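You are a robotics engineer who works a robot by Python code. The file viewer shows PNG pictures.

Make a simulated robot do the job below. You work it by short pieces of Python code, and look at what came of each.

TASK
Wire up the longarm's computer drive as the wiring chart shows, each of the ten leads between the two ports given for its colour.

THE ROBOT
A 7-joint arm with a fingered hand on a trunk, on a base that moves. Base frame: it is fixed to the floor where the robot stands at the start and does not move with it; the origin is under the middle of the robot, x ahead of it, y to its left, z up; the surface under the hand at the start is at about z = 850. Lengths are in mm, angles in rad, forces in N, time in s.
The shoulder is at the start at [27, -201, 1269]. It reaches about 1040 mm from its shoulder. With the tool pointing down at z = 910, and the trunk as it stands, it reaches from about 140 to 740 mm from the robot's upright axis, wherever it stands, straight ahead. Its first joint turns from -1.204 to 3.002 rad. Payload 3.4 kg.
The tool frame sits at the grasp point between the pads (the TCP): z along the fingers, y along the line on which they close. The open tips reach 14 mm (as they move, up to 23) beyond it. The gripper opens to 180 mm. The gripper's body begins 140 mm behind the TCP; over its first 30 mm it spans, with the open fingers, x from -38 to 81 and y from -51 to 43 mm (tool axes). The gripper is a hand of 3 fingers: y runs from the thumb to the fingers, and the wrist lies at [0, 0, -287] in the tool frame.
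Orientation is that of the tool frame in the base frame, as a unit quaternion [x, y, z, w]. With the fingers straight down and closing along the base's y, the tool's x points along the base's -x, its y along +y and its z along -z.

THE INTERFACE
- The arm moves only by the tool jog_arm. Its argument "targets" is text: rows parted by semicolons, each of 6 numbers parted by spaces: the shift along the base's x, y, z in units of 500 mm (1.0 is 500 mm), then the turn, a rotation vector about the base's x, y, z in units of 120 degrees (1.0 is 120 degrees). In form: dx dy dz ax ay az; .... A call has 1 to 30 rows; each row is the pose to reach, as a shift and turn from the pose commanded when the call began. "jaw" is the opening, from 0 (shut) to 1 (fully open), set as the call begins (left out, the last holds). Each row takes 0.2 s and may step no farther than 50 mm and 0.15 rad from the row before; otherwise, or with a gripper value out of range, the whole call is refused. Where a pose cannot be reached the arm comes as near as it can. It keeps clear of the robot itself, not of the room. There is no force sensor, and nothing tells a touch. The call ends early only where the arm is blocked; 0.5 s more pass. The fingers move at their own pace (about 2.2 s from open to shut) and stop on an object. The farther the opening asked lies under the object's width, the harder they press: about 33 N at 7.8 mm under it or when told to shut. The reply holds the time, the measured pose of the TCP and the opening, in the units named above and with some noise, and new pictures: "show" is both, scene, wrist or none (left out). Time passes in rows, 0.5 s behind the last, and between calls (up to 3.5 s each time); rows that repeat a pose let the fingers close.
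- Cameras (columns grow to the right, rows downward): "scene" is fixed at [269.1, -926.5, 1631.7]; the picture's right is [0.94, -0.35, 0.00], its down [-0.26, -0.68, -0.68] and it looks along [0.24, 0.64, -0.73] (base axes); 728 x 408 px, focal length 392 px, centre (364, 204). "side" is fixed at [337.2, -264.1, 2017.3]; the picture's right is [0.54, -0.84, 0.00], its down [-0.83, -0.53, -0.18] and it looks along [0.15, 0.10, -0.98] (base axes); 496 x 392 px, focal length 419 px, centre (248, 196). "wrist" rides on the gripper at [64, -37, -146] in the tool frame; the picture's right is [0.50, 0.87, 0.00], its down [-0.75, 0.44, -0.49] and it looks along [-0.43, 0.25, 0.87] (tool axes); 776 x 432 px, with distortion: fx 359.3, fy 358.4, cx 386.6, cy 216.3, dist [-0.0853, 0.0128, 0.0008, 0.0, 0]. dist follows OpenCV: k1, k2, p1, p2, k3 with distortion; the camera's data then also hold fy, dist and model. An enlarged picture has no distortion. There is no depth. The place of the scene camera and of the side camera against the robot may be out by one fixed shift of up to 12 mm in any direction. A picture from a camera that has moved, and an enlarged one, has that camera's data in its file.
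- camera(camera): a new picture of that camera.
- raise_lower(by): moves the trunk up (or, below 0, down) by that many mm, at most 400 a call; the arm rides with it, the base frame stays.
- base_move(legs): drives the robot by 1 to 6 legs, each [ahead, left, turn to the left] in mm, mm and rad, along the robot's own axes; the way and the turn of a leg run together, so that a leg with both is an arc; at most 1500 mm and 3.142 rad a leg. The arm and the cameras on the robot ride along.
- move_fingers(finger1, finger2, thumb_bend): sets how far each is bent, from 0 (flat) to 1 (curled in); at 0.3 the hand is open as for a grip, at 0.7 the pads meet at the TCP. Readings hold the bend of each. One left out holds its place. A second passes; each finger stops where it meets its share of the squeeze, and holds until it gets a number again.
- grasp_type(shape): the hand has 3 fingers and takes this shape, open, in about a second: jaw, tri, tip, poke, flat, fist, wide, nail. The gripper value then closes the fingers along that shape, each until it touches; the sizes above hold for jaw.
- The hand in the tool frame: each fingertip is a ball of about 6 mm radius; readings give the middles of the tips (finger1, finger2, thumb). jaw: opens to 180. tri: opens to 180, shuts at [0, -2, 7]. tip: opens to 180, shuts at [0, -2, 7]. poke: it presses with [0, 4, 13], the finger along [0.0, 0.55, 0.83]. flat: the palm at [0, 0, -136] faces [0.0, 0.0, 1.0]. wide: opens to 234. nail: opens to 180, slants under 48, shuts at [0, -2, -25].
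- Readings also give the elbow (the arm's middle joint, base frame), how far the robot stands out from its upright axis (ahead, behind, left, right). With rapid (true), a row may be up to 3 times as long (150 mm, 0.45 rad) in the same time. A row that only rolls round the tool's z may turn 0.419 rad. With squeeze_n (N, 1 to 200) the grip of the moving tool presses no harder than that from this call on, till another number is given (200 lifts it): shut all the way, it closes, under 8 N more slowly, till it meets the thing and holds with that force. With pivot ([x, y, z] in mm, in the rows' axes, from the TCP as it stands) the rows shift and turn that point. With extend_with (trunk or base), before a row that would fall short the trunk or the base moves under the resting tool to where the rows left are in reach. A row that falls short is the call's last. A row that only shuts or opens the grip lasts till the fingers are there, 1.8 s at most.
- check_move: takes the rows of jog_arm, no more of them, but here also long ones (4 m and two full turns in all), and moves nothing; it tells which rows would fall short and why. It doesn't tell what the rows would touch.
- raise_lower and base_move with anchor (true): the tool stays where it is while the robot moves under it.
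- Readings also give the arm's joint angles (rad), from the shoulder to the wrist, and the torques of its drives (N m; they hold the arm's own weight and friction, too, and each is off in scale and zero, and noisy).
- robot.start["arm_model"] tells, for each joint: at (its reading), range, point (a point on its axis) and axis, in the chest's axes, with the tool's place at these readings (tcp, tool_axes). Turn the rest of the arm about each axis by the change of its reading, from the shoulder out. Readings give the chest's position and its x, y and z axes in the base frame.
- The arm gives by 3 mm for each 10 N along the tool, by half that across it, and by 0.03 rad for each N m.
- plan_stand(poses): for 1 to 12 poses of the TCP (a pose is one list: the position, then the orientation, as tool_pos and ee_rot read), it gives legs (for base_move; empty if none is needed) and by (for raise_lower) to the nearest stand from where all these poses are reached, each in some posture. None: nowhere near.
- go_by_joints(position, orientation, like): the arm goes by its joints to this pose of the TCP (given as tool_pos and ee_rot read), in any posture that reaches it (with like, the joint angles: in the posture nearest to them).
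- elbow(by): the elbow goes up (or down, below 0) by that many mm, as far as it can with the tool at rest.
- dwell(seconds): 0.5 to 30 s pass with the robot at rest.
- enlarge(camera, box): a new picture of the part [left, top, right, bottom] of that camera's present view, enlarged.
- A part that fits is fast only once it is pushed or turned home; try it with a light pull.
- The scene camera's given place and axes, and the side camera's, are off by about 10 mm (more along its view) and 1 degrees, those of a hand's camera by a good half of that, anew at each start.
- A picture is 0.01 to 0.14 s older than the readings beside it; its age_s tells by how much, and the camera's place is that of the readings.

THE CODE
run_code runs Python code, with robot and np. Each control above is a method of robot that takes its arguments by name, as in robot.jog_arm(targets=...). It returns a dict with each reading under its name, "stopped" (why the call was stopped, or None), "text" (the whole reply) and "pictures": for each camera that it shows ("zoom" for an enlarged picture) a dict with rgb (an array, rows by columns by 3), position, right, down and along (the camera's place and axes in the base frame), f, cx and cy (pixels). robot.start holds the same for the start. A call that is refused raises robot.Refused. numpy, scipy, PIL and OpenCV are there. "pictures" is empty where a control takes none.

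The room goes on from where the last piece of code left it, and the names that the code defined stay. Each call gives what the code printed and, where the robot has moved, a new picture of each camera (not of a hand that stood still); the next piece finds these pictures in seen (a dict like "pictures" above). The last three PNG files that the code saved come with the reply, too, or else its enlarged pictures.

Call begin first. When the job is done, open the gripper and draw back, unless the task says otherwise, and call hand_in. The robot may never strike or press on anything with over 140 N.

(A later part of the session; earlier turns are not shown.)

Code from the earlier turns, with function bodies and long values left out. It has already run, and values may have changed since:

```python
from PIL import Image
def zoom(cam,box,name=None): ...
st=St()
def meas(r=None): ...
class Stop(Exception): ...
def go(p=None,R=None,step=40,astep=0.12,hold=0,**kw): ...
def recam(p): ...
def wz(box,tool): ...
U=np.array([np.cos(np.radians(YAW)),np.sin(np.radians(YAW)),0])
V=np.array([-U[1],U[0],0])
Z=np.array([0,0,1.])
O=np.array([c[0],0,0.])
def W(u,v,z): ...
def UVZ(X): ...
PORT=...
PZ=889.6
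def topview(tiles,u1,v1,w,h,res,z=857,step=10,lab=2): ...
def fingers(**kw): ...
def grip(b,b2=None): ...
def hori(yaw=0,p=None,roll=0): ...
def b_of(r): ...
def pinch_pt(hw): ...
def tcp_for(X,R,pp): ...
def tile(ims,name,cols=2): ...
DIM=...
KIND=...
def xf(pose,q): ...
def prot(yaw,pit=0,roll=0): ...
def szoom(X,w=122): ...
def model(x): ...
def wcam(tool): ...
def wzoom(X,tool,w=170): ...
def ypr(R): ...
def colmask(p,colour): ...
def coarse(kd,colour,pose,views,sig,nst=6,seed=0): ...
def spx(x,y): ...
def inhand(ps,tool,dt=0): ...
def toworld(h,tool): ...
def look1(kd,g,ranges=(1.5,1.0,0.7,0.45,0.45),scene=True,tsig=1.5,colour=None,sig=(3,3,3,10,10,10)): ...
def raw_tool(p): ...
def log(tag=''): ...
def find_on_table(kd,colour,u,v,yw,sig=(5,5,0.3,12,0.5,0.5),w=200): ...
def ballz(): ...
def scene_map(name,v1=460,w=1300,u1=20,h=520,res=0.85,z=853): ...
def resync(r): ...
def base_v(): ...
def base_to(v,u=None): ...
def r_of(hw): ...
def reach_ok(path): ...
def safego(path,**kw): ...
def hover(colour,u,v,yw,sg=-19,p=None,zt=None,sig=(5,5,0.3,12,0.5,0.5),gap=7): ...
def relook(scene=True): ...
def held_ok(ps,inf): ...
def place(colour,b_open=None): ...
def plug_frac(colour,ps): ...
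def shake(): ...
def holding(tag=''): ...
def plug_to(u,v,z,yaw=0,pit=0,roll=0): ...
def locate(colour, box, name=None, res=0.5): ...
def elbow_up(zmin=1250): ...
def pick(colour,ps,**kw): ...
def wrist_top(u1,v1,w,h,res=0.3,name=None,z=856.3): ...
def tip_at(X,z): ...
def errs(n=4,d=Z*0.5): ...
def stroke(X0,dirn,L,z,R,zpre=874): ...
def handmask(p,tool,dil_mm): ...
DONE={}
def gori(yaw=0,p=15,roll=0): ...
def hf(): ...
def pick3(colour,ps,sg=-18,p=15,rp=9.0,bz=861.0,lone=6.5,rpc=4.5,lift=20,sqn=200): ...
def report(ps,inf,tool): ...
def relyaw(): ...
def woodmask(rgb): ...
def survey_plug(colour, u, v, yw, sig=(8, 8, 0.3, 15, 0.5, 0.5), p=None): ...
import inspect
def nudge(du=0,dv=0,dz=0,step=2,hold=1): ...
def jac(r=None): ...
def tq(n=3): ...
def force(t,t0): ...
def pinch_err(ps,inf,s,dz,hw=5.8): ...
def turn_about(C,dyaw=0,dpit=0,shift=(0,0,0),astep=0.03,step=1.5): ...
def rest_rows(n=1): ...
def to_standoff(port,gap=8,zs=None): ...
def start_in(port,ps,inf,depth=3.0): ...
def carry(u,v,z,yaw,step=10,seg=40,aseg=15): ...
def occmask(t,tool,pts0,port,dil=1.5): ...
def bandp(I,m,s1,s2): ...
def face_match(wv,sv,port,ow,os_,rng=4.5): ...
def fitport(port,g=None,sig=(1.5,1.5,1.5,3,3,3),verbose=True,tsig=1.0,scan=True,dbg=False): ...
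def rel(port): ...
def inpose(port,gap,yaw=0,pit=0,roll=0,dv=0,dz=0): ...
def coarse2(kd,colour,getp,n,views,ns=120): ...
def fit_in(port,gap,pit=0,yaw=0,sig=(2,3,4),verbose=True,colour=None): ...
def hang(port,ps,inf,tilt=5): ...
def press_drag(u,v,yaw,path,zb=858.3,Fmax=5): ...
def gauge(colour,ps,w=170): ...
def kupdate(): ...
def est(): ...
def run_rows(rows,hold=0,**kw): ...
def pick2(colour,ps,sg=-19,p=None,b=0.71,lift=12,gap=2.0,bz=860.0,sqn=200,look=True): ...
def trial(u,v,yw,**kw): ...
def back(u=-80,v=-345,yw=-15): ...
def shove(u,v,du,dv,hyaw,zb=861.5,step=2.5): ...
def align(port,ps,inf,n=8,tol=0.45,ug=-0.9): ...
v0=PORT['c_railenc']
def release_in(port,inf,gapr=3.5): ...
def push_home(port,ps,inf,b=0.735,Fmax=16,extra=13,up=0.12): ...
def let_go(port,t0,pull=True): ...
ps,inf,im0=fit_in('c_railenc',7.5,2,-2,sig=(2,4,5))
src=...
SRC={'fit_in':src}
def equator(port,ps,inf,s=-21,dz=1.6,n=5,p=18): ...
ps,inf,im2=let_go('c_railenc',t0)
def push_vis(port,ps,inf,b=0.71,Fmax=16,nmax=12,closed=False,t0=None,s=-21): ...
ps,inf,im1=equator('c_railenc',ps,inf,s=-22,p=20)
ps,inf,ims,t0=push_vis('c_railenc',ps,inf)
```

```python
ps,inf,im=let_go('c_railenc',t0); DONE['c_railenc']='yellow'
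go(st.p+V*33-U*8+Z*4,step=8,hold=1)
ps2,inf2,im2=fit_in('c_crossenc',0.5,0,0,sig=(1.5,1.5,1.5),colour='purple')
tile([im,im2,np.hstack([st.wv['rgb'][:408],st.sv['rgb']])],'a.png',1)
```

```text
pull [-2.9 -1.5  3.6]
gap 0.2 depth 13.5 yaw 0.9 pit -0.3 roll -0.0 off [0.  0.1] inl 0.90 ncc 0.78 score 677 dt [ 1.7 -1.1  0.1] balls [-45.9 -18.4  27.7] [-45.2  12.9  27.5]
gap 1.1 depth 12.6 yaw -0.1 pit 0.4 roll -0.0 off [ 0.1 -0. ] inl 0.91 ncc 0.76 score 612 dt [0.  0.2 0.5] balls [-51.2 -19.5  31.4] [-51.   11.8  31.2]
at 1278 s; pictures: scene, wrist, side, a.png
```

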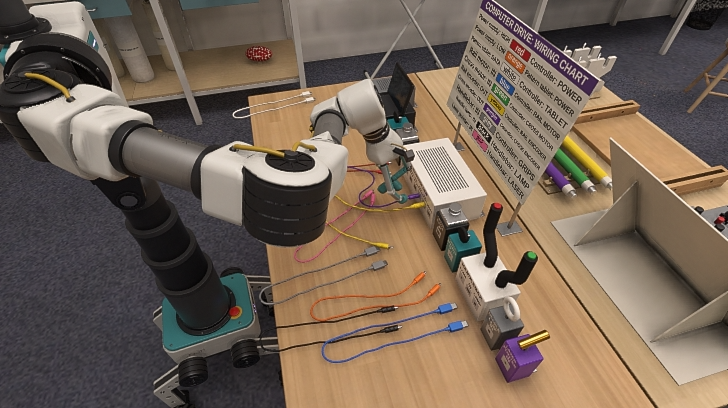

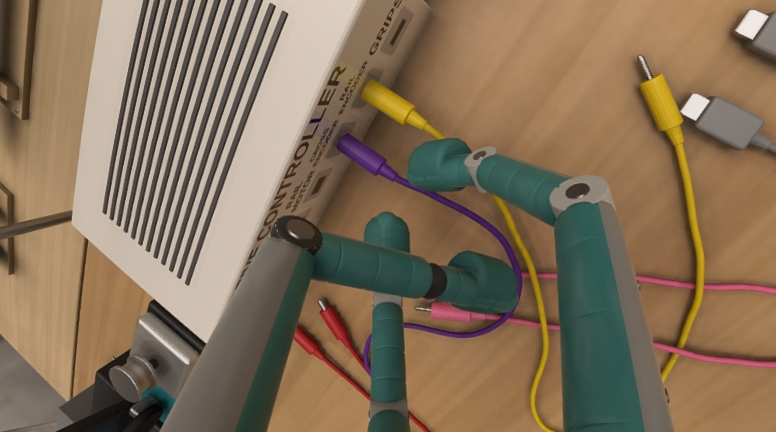

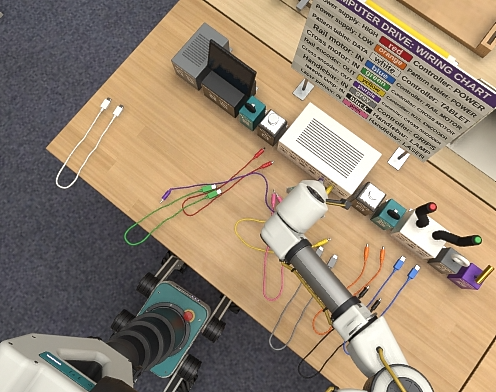

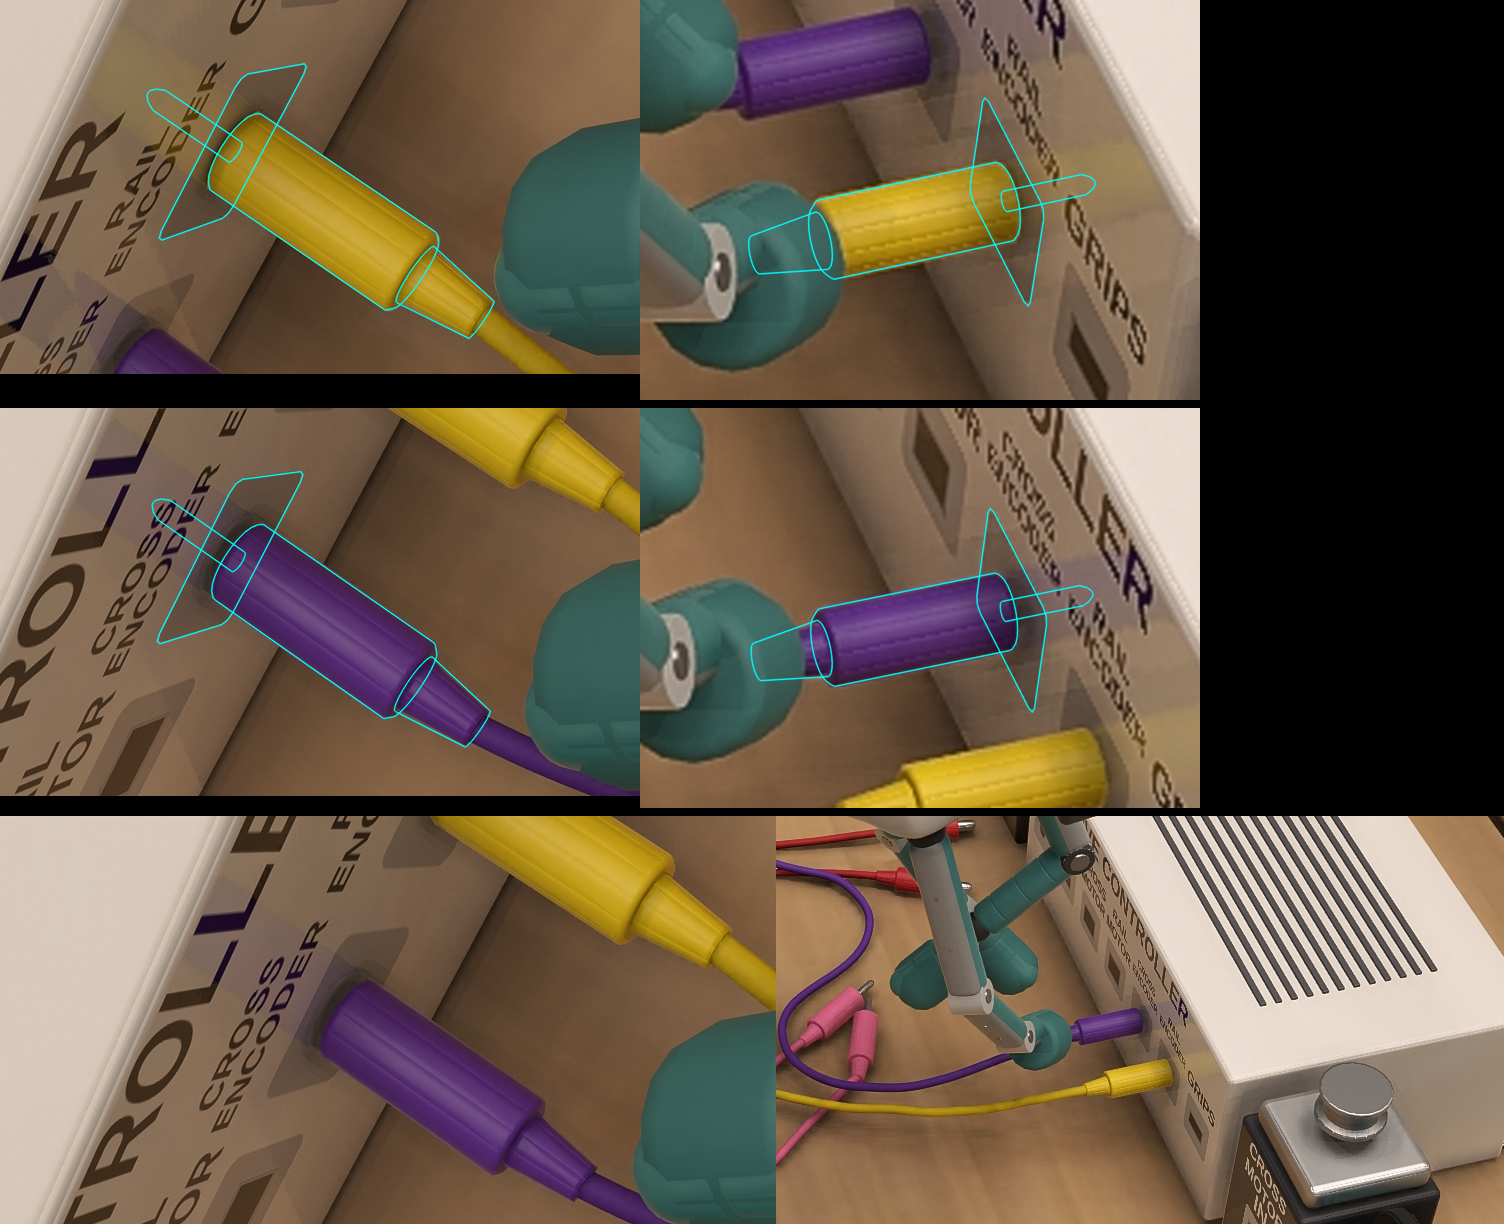

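```python
z=zoom('wrist',[400,190,600,350])
st.colour='purple'
ps,inf,im1=equator('c_crossenc',ps2,inf2,s=-21,p=20)
ps,inf,ims,t0=push_vis('c_crossenc',ps,inf)
ps,inf,im=let_go('c_crossenc',t0,pull=False)
tile([z,im],'a.png',1)
```

```text
gap 1.1 depth 12.6 yaw -1.2 pit 2.4 roll 0.0 off [0.  0.1] inl 0.90 ncc 0.76 score 595 dt [ 1.  -1.6 -0.4] balls [-24.  -14.4   3. ] [-24.5  16.9   2.9]
gap 1.1 depth 12.6 yaw -1.2 pit 2.4 roll 0.0 off [-0.   0.1] inl 0.86 ncc 0.72 score 622 dt [ 1.4 -1.2 -0.2] balls [-23.7 -14.8   1.5] [-24.2  16.5   1.3]
  residual [ 0.8 -0.3 -0.5]
  closed [[9.8, 3.8, 7.9], [-8.9, 2.1, 7.9]] [ 5.4  0.2 -0.9]
gap 1.0 depth 12.7 yaw -1.7 pit 2.8 roll 0.0 off [0.2 0.1] inl 0.88 ncc 0.68 score 511 dt [ 1.4 -1.3  0.2] balls [-21.1 -10.1   2. ] [-20.    8.6   2.6]
gap 1.1 depth 12.6 yaw -0.8 pit 3.0 roll 0.0 off [0.1 0. ] inl 0.85 ncc 0.65 score 476 dt [ 0.9 -0.7  0.3] balls [-20.4 -10.    1.9] [-19.8   8.3   2.4]
     F [ 5.6 -0.1 -0.1] [[10.2, 4.9, 8.2], [-8.1, 4.0, 8.1]]
gap 1.0 depth 12.7 yaw -0.6 pit 3.3 roll 0.0 off [ 0.1 -0. ] inl 0.88 ncc 0.67 score 469 dt [-0.5 -1.3  0.5] balls [-20.6  -9.6   1.5] [-20.5   7.9   3. ]
     F [ 7.9  0.1 -0.7] [[10.2, 6.6, 8.4], [-7.3, 6.0, 7.2]]
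gap 1.0 depth 12.7 yaw -0.4 pit 3.7 roll 0.0 off [ 0.1 -0.1] inl 0.88 ncc 0.70 score 461 dt [ 0.9 -1.5  0.2] balls [-19.2  -8.9   0.5] [-19.8   7.8   2.8]
     F [ 9.6 -0.  -1.7] [[9.4, 6.1, 9.5], [-7.3, 6.0, 7.2]]
gap 1.0 depth 12.7 yaw -0.1 pit 3.9 roll 0.0 off [-0.1 -0.1] inl 0.87 ncc 0.69 score 442 dt [ 1.1 -0.6 -1.6] balls [-19.3  -9.7  -0.6] [-18.8   9.2   1.5]
     F [11.   0.4 -2.2] [[10.8, 7.5, 9.5], [-8.1, 6.5, 7.8]]
gap 0.9 depth 12.8 yaw -0.8 pit 4.0 roll -0.0 off [-0.1 -0.2] inl 0.83 ncc 0.71 score 436 dt [ 1.8 -1.5  0.5] balls [-19.2  -9.5   0.7] [-19.6   8.    2.3]
     F [13.8  1.1 -3.2] [[10.9, 9.0, 8.9], [-6.7, 8.8, 7.3]]
gap 0.9 depth 12.8 yaw -1.3 pit 3.9 roll -0.0 off [-0.1 -0.2] inl 0.85 ncc 0.70 score 426 dt [1.4 0.  0.7] balls [-19.7  -9.7   0.5] [-19.    8.2   2.1]
     F [13.4  0.9 -2.8] [[11.2, 10.2, 8.5], [-6.7, 8.8, 7.3]]
gap 0.2 depth 13.5 yaw -1.2 pit 3.8 roll 0.0 off [-0.1 -0.2] inl 0.84 ncc 0.70 score 401 dt [ 1.4 -1.1 -0.2] balls [-18.7  -9.5   0.3] [-19.    9.3   1.3]
     F [16.1  1.  -3.9] [[11.0, 11.3, 8.6], [-7.8, 10.9, 7.8]]
  pull [ 3.3 -1.  -0.5]
gap 0.2 depth 13.5 yaw 0.5 pit -0.1 roll -0.0 off [-0. -0.] inl 0.93 ncc 0.75 score 529 dt [ 0.6 -0.6 -0.8] balls [-40.6 -13.9  21.3] [-39.5  15.9  22.3]
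at 1302 s; pictures: scene, wrist, side, a.png
```

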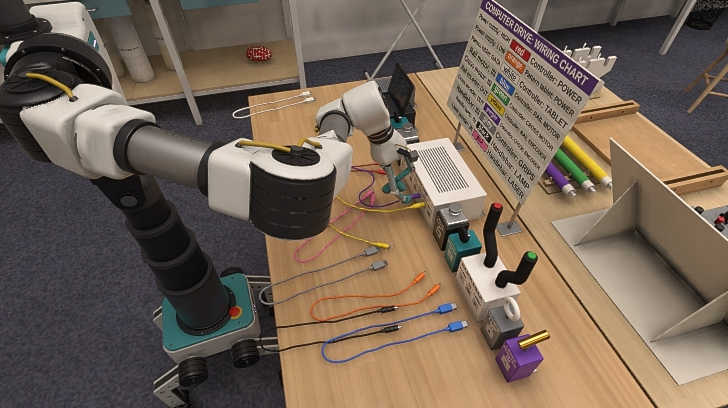

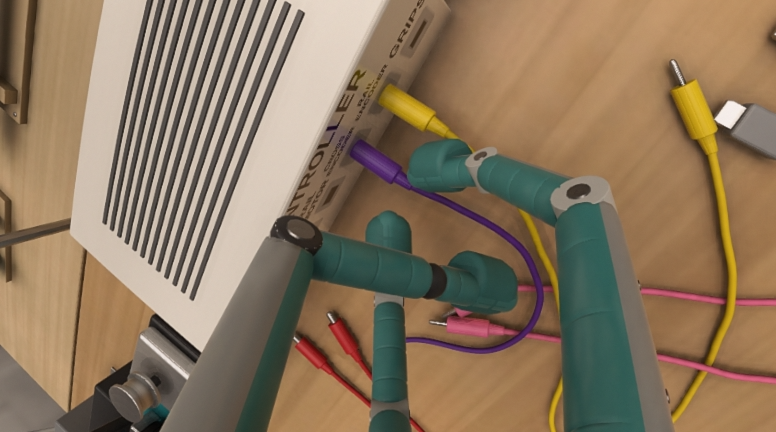

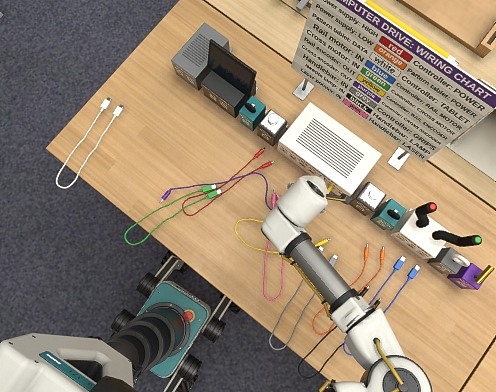

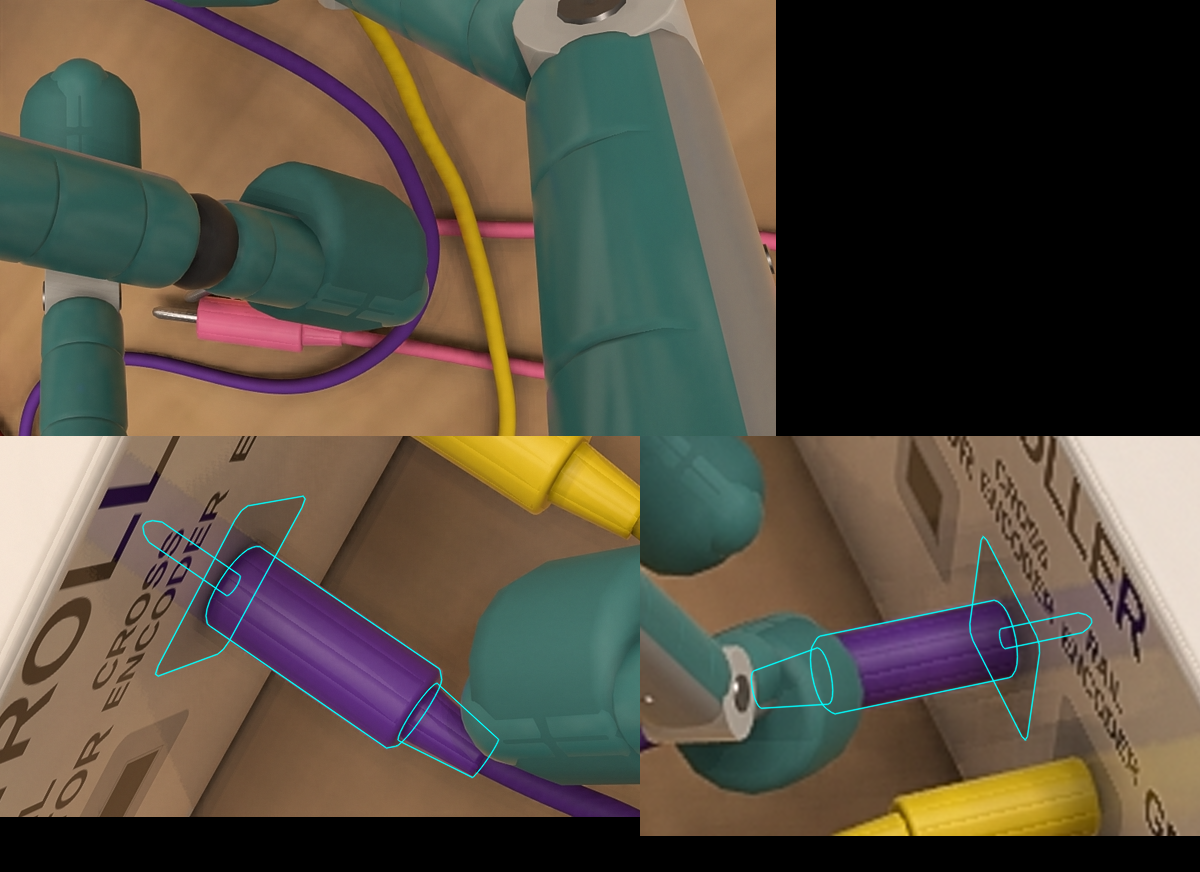

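```python
src=inspect.getsource(push_vis).replace("and g0>1.2\n","and g0>0.5\n").replace("if g0>1.2: turn_about","if g0>0.5: turn_about").replace("if inf['gap']<0.7: home+=1","if inf['gap']<0.45: home+=1")
SRC['push_vis']=src; exec(src)
def wmap(spots,box,name,res=0.45,z=1030):
    ts=[]
    for (u,v) in spots:
        t=W(u,v,z); go(st.p*[1,1,0]+Z*max(st.p[2],z-40),step=30); safego([(t,hori(0,8))]); fingers(finger1=0.3,finger2=0.3); tool=meas()
        for bx in ([0,0,388,216],[388,0,776,216],[0,216,388,432],[388,216,776,432]):
            p=recam(wz(bx,tool)); ts.append(p)
    return ts
go(st.p+Z*60-U*15,step=20)
go(W(-170,-330,1010),hori(0,15),step=30); fingers(finger1=0.3,finger2=0.3)
tool=meas(); t=wzoom(W(-170,-300,853),tool,776)
Image.fromarray(topview([t],10,20,560,420,0.45,855,step=20,lab=2)).save('b.png')
```

```text
at 1306 s; pictures: scene, wrist, side, b.png
```

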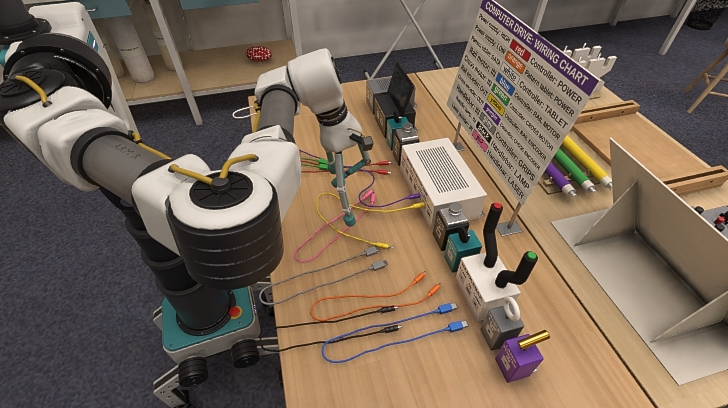

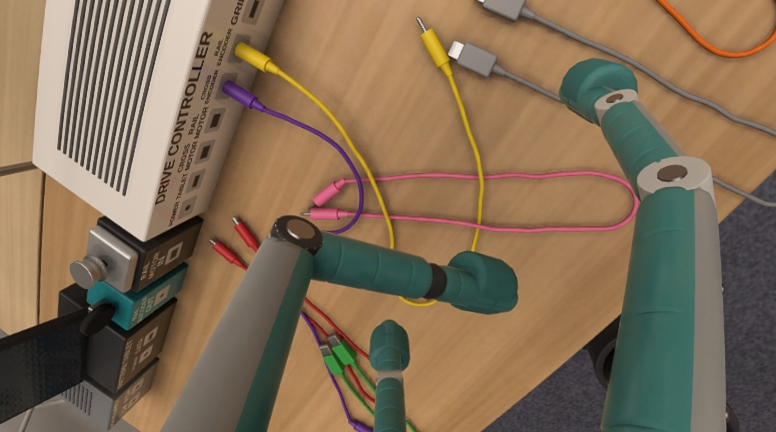

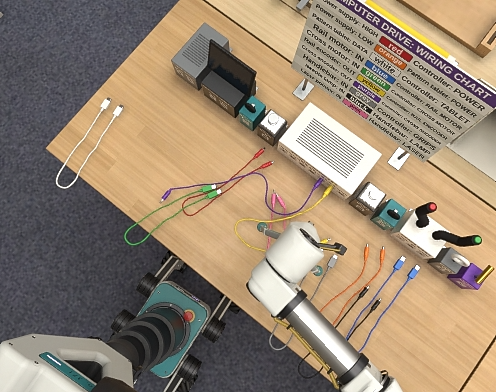

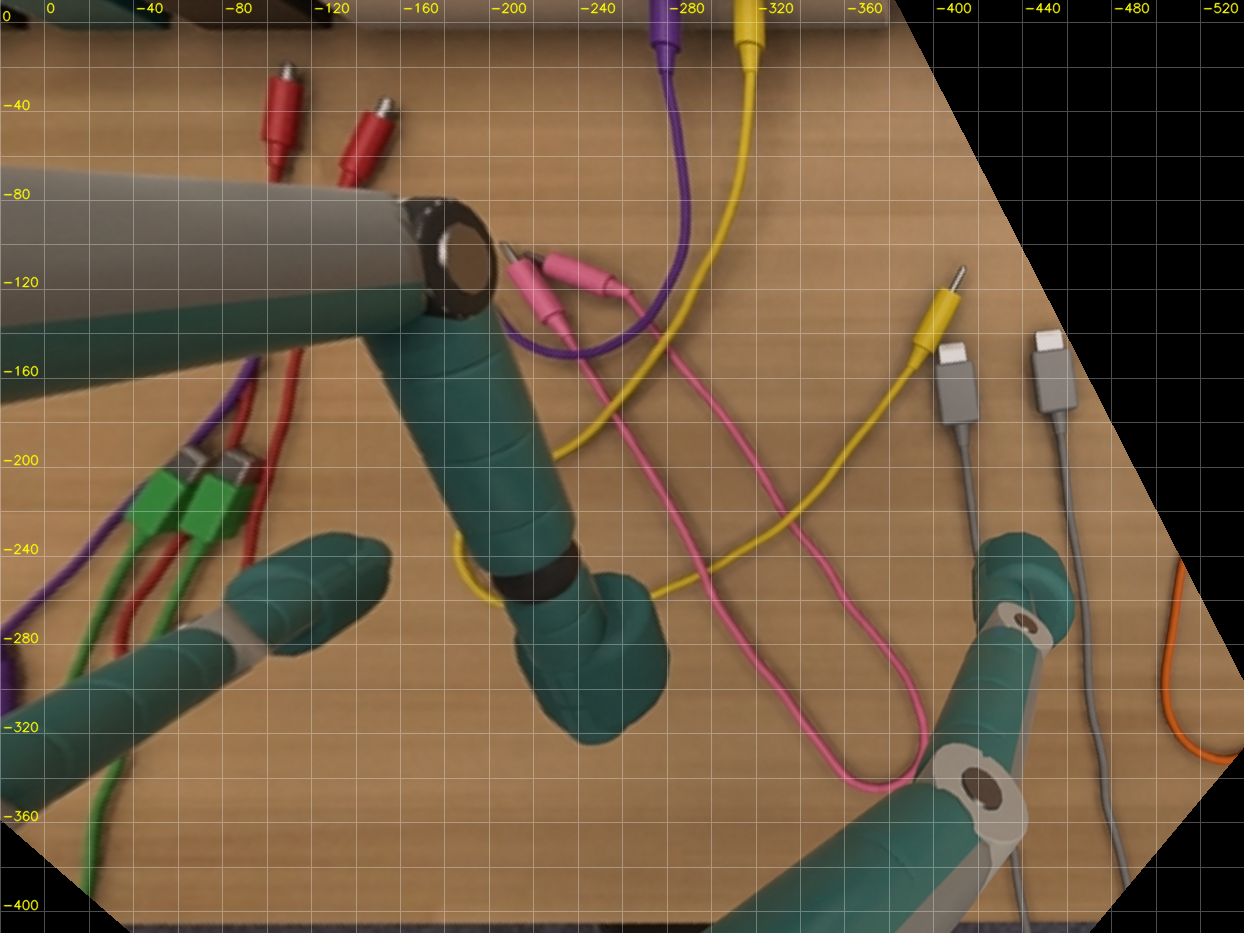

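```python
def nest_push(port,ps,inf,goal=None):
    d=DIM[KIND[st.colour]]; goal=goal or (6.0 if KIND[st.colour]=='jack' else 5.0); t0=tq(3); ims=[]
    nudge(0.8-inf['tip'][0],0,0,step=1); ps,inf,im=fitport(port,sig=(1.5,.7,.7,2,2,2)); ims.append(im); print('     F',force(tq(2),t0).round(1))
    gap=d['ml']-inf['tip'][0]; y,pit,_=ypr(ps[1]); last=inf['tip'][0]
    for k in range(12):
        nudge(1.5,0,0.1,step=1); F=force(tq(2),t0); f=st.last['fingertips'][:2]; pop=f[0][0]-f[1][0]<11.5
        ps,inf,im=fit_in(port,gap-0.8,pit+(5 if pop else 0),y,sig=(1.2,2,3)); ims.append(im); print('     F',F.round(1),f)
        gap,pit,y=inf['gap'],inf['pit'],inf['yaw']; dep=d['ml']-gap
        if pop or dep>goal or F[0]>10: break
        if dep<1.0 and F[0]>2.5 or abs(y)>5: print('not entering'); tile(ims[-2:],'a.png',1); raise Stop('not entering')
    return ps,inf,ims
def finish(port,ps,inf,pull=True):
    ps,inf,im0=release_in(port,inf)
    if inf['score']<120: tile([im0],'a.png',1); raise Stop('lost')
    ps,inf,im1=equator(port,ps,inf,s=-21.5,p=20)
    ps,inf,ims,t0=push_vis(port,ps,inf,nmax=14)
    ps,inf,im2=let_go(port,t0,pull); DONE[port]=st.colour
    return ps,inf,[im1,im2]
go(st.p+Z*0,hori(0,15)); grip(b_of(42)); base_to(-20); st.kb=None
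ps,top=survey_plug('red',-40,-150,-28,p=30)
ps,ims=pick2('red',ps,bz=859.9,p=30,lift=12)
tile([top,ims[-1]],'a.png',1)
```

```text
base None [2.8, 42.1, -0.005] (array([-682.63,  -25.81]), -0.005) tool [-166.85 -207.39 1006.7 ]
red at [ -40.66 -151.86  855.92] [-26.12  -0.61  -0.01] inl 0.80 score 241
  blocked area left/right mm2 [0.0, 0.0]
red at [ -41.65 -150.98  855.98] [-26.37  -0.4   -0.  ] inl 0.78 score 238
err [-0.2 -0.2 -0.2] rise 2.2 F [-0.4  0.8 -2.6] closed [[7.5, 0.6, 8.0], [-8.3, 0.7, 7.5]] [[8.1, 2.1, 8.2], [-8.3, 2.0, 8.2]] lifted [[3.7, -0.2, 4.1], [-6.2, 3.3, 6.9]]
at 1328 s; pictures: scene, wrist, side, a.png
```

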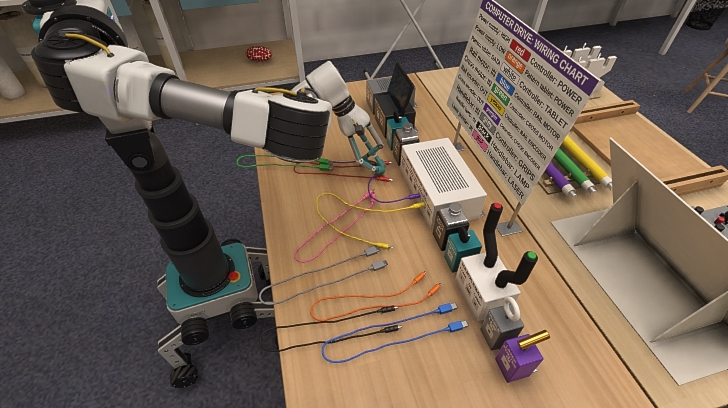

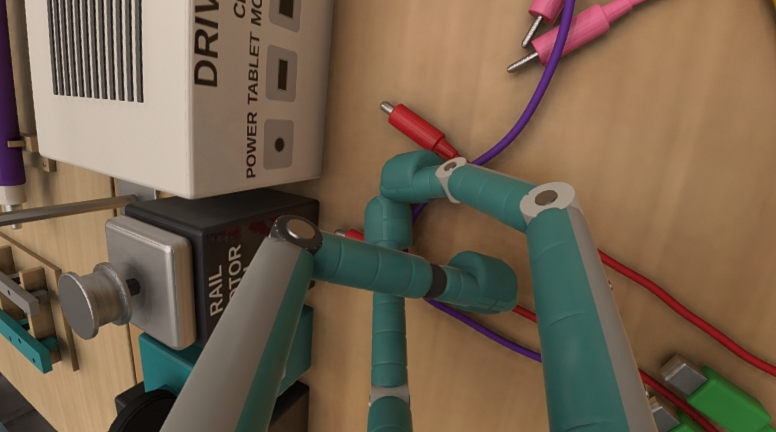

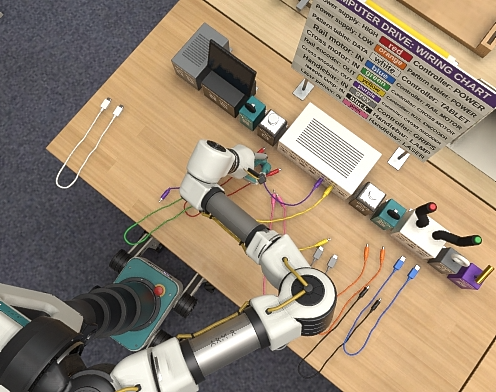

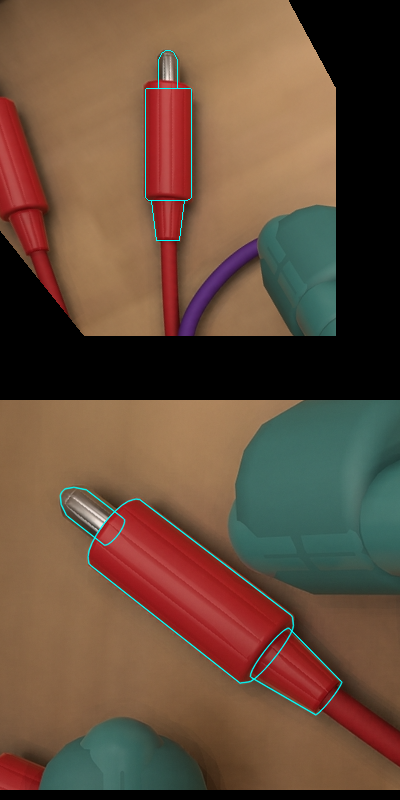

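```python
dbg=st.dbg
src=inspect.getsource(pick2).replace("go(st.p+Z*6,step=3); go(st.p+Z*(lift-6),step=10); f2=st.last['fingertips'][:2]",
"""tr=[]
    for k in range(5): go(st.p+Z*1.4,step=0.35); tr.append((round(float(est()[2]-z0),1),st.last['fingertips'][:2]))
    if st.verb: print(*tr,sep='\\n')
    go(st.p+Z*(lift-7),step=3); f2=st.last['fingertips'][:2]""")
SRC['pick2']=src; exec(src); st.verb=True
go(st.p+Z*30,step=10)
ps,top=survey_plug('red',-33,-180,-33,p=30)
ps,ims=pick2('red',ps,bz=859.9,p=30,lift=12)
tile([dbg[1],top,st.dbg[1],st.dbg[2]],'a.png',2)
```

```text
red at [ -44.85 -181.41  855.42] [-26.73  -0.38  -0.01] inl 0.81 score 217
  blocked area left/right mm2 [0.0, 6.1875]
red at [ -45.33 -181.75  855.73] [-26.84  -0.09   0.  ] inl 0.83 score 244
(1.2, [[7.7, 2.9, 7.4], [-7.9, 3.6, 7.4]])
(3.5, [[-2.6, -9.8, -0.3], [4.4, 2.9, 2.2]])
(4.8, [[4.5, 1.5, 6.8], [-5.7, 2.7, 6.2]])
(6.2, [[5.8, 2.1, 6.0], [-5.7, 2.7, 6.2]])
(7.3, [[5.8, 2.1, 6.0], [-5.7, 2.7, 6.2]])
err [-0.6  0.7 -0.5] rise 1.1 F [-3.   0.2 -0.2] closed [[8.1, 1.8, 8.2], [-8.1, 2.7, 8.1]] [[8.1, 1.8, 8.2], [-8.1, 2.7, 8.1]] lifted [[5.8, 2.1, 6.0], [-5.7, 2.7, 6.2]]
at 1351 s; pictures: scene, wrist, side, a.png
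```

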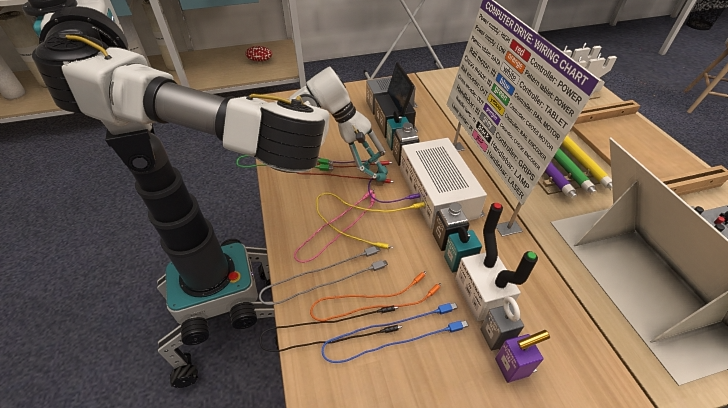

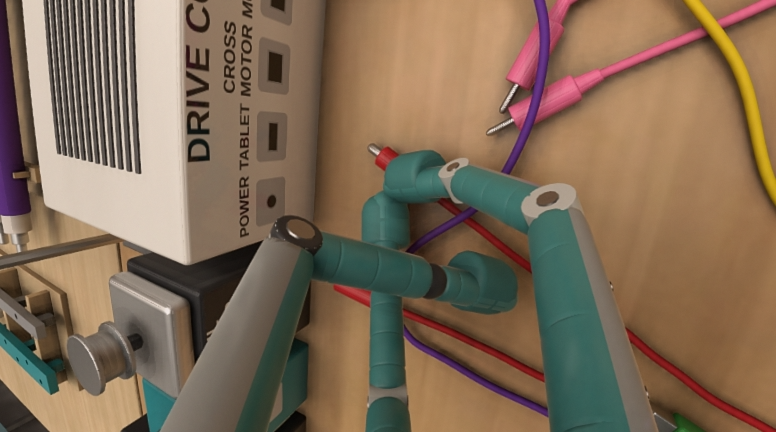

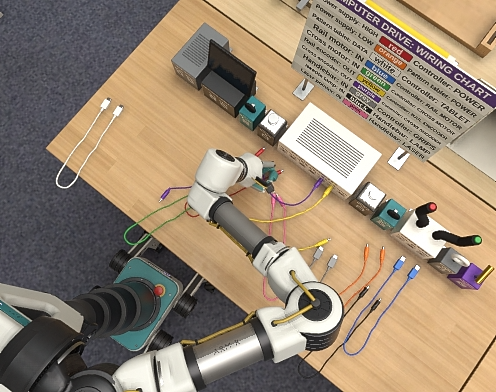

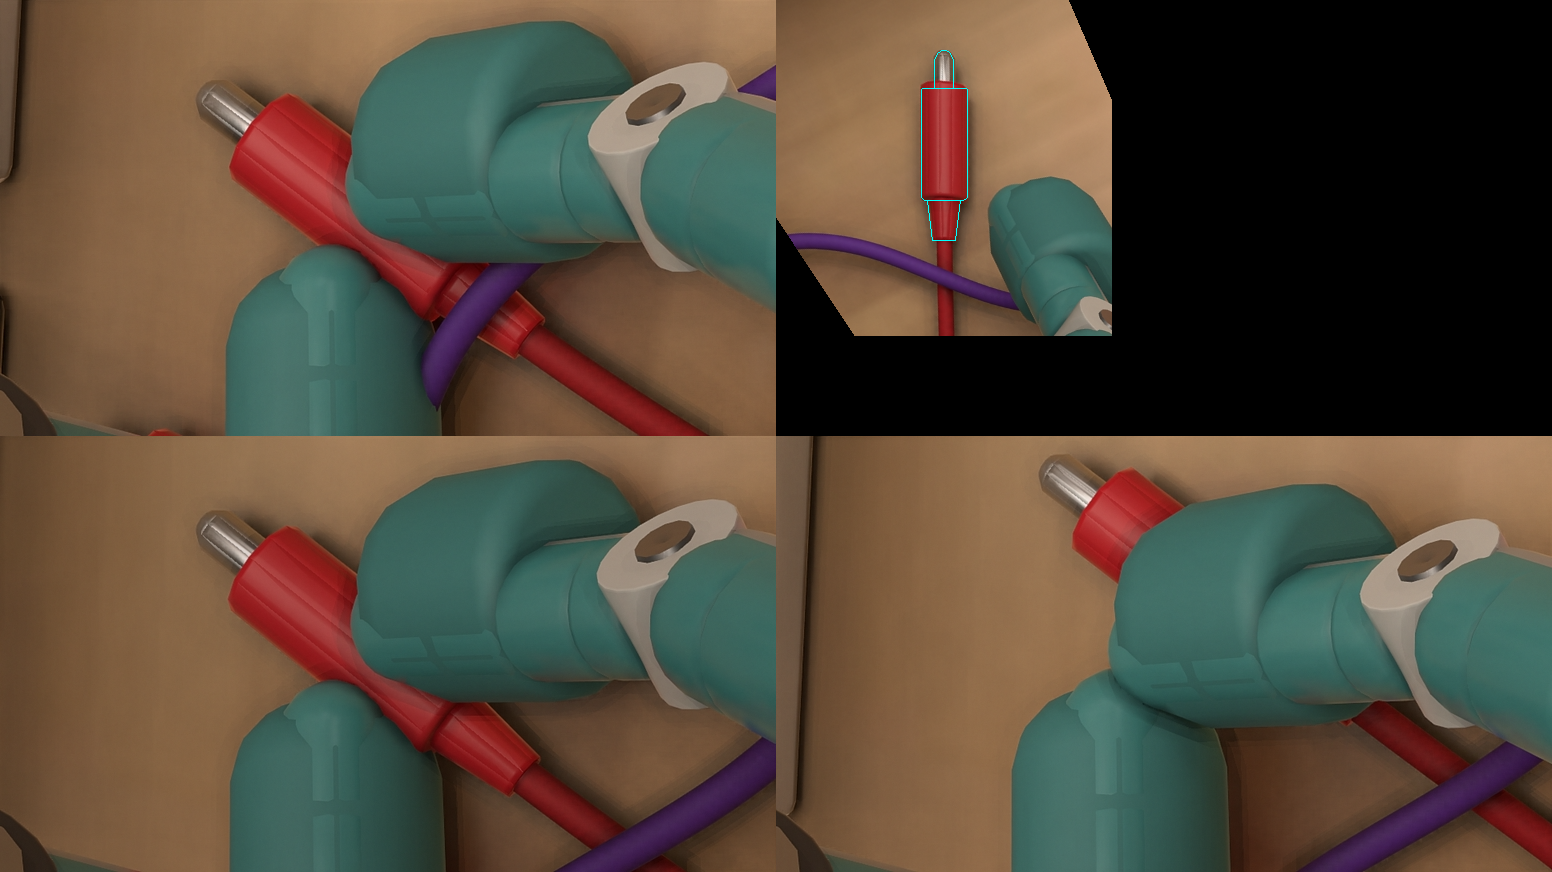

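```python
def pick3(colour,ps,sg=-19,p=30,b=0.71,lift=12,gap=2.0,bz=859.8,sqn=200,fwd=0):
    kd=KIND[colour];d=DIM[kd];pp=pinch_pt(d['hw']-1.2);yw=ypr(ps[1])[0];R=hori(yw,p)
    X=xf(ps,[sg,0,0]);X[2]=bz
    grip(b_of(r_of(d['hw'])+gap+5))
    go(tcp_for(X+Z*20,R,pp),R,step=15,squeeze_n=sqn); e=(est()-st.p)*[1,1,0]
    for h in (16,13,11): go(tcp_for(X+Z*h,R,pp)-e,step=3)
    ps,im0=find_on_table(kd,colour,*UVZ(ps[0])[:2],yw,(1.5,1.5,.3,4,.5,.5)); ps=(ps[0]+(est()-meas()[0])*[1,1,0],ps[1])
    X=xf(ps,[sg,0,0]);X[2]=bz; yw=ypr(ps[1])[0]; R=hori(yw,p); T=tcp_for(X,R,pp)
    go(st.p+(T+Z*9-est()),R,step=5); grip(b_of(r_of(d['hw'])+gap))
    for h in (7,5,3.5,2.2,1.2):
        e=T+Z*h-est(); go(st.p+e*[.7,.7,1],step=2)
    for k in range(6):
        e=T-est()
        if e[2]>-0.3: break
        go(st.p+e*[.3,.3,.6],step=2)
    e=UVZ(est()-T+O); st.dbg=[zoom('wrist',[310,140,480,235])]; z0=est()[2]
    grip(b); f0=st.last['fingertips'][:2]; z1=est()[2]
    go(st.p+Z*lift+prot(yw).apply([fwd,0,0]),step=20); f2=st.last['fingertips'][:2]
    print('err',e.round(1),'rise %.1f'%(z1-z0),'closed',f0,'lifted',f2)
    st.colour=colour; st.dbg.append(zoom('wrist',[310,140,480,235])); st.pk=ps
    if f2[0][0]-f2[1][0]<12.5: return None,[im0]
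    g=(meas()[0]+meas()[1].apply(np.mean(f2,0))-Z*(5 if d['t']=='c' else 3)+prot(yw).apply([-sg,0,0]),prot(yw))
    ps,inf,im=look1(kd,g,colour=colour,tsig=1.0); fr=plug_frac(colour,ps)
    st.H=inhand(ps,meas(),inf['dt']); st.frac=fr; print('frac %.2f relyaw %.1f'%(fr,relyaw()))
    return ps,[im0,im]
go(st.p+Z*30,step=10)
ps,top=survey_plug('red',-43,-190,-28,p=30)
ps,ims=pick3('red',ps,b=0.71)
tile([top,ims[-1],st.dbg[0],st.dbg[1]],'a.png',2)
```

```text
red at [ -45.38 -188.33  855.55] [-26.97  -0.24   0.  ] inl 0.81 score 205
  blocked area left/right mm2 [0.0, 0.0]
red at [ -43.72 -187.4   855.71] [-27.24  -0.06  -0.  ] inl 0.83 score 242
err [-0.  -0.5 -1.5] rise 0.1 closed [[-1.2, 6.4, 5.0], [-17.4, 1.4, 11.7]] lifted [[4.1, 5.0, 5.7], [5.3, -6.1, 3.1]]
at 1366 s; pictures: scene, wrist, side, a.png
```

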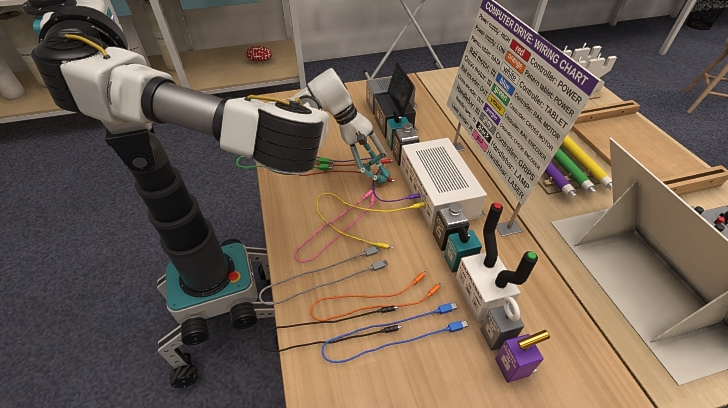

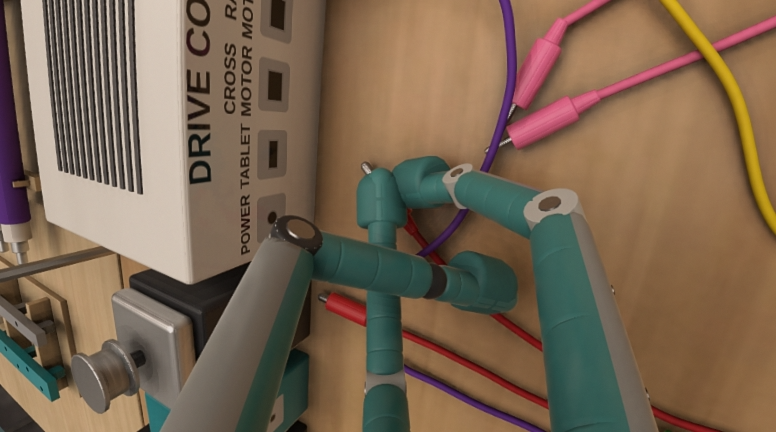

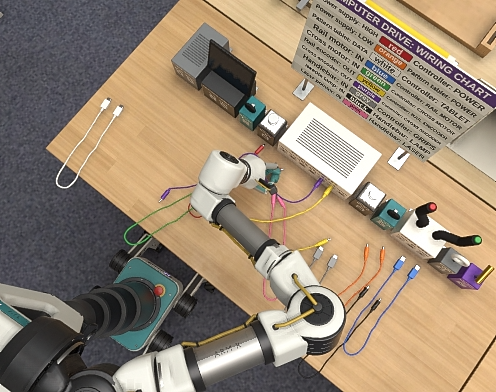

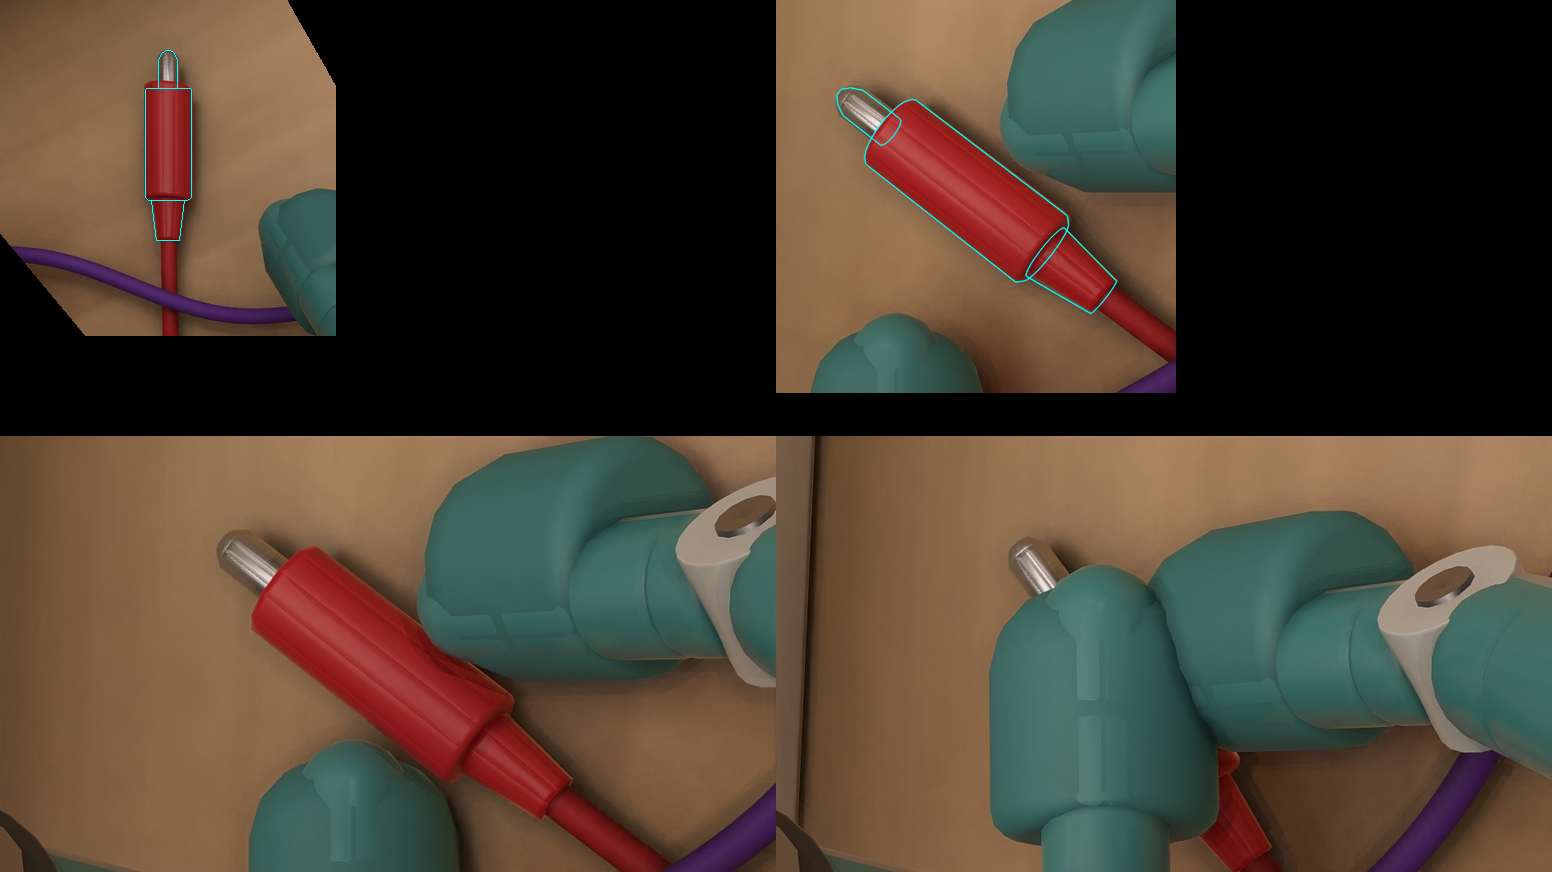

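```python
def descend(T,tol=0.35):
    for att in range(4):
        for k in range(9):
            e=T-est()
            if e[2]>-tol: break
            go(st.p+e*[.4,.4,0]+Z*max(e[2]*0.5,-1.5),step=2)
        if (T-est())[2]<tol+0.1: break
        go(st.p+Z*2.2,step=2)
    return UVZ(est()-T+O)
src=inspect.getsource(pick3).replace("""    for h in (7,5,3.5,2.2,1.2):
        e=T+Z*h-est(); go(st.p+e*[.7,.7,1],step=2)
    for k in range(6):
        e=T-est()
        if e[2]>-0.3: break
        go(st.p+e*[.3,.3,.6],step=2)
""","""    for h in (7,5,3.5,2.2):
        e=T+Z*h-est(); go(st.p+e*[.7,.7,1],step=2)
    descend(T)
"""); SRC['pick3']=src; exec(src)
go(st.p+Z*5,step=5); grip(b_of(30)); go(st.p+Z*25,step=10)
ps,top=survey_plug('red',-35,-178,-38,p=30)
ps,ims=pick3('red',ps,b=0.70,bz=860.0,p=25)
tile([top,ims[-1],st.dbg[0],st.dbg[1]],'a.png',2)
```

```text
red at [ -40.3  -185.05  855.6 ] [-43.3   -0.48   0.  ] inl 0.82 score 222
  blocked area left/right mm2 [0.0, 0.0]
red at [ -41.55 -184.51  855.94] [-43.59   0.11  -0.  ] inl 0.81 score 261
err [-0.2 -0.9  0.3] rise 0.8 closed [[8.2, 3.3, 8.3], [-8.6, 3.4, 7.6]] lifted [[8.1, 5.5, 8.2], [-8.0, 4.2, 8.4]]
plug [ -40.5 -189.2  866.6] ypr [-51.    3.9   0. ] inl 0.74 balls [-18.6  -9.1   7.1] [-19.4   7.    7.3]
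frac 0.67 relyaw -7.3
at 1383 s; pictures: scene, wrist, side, a.png
```

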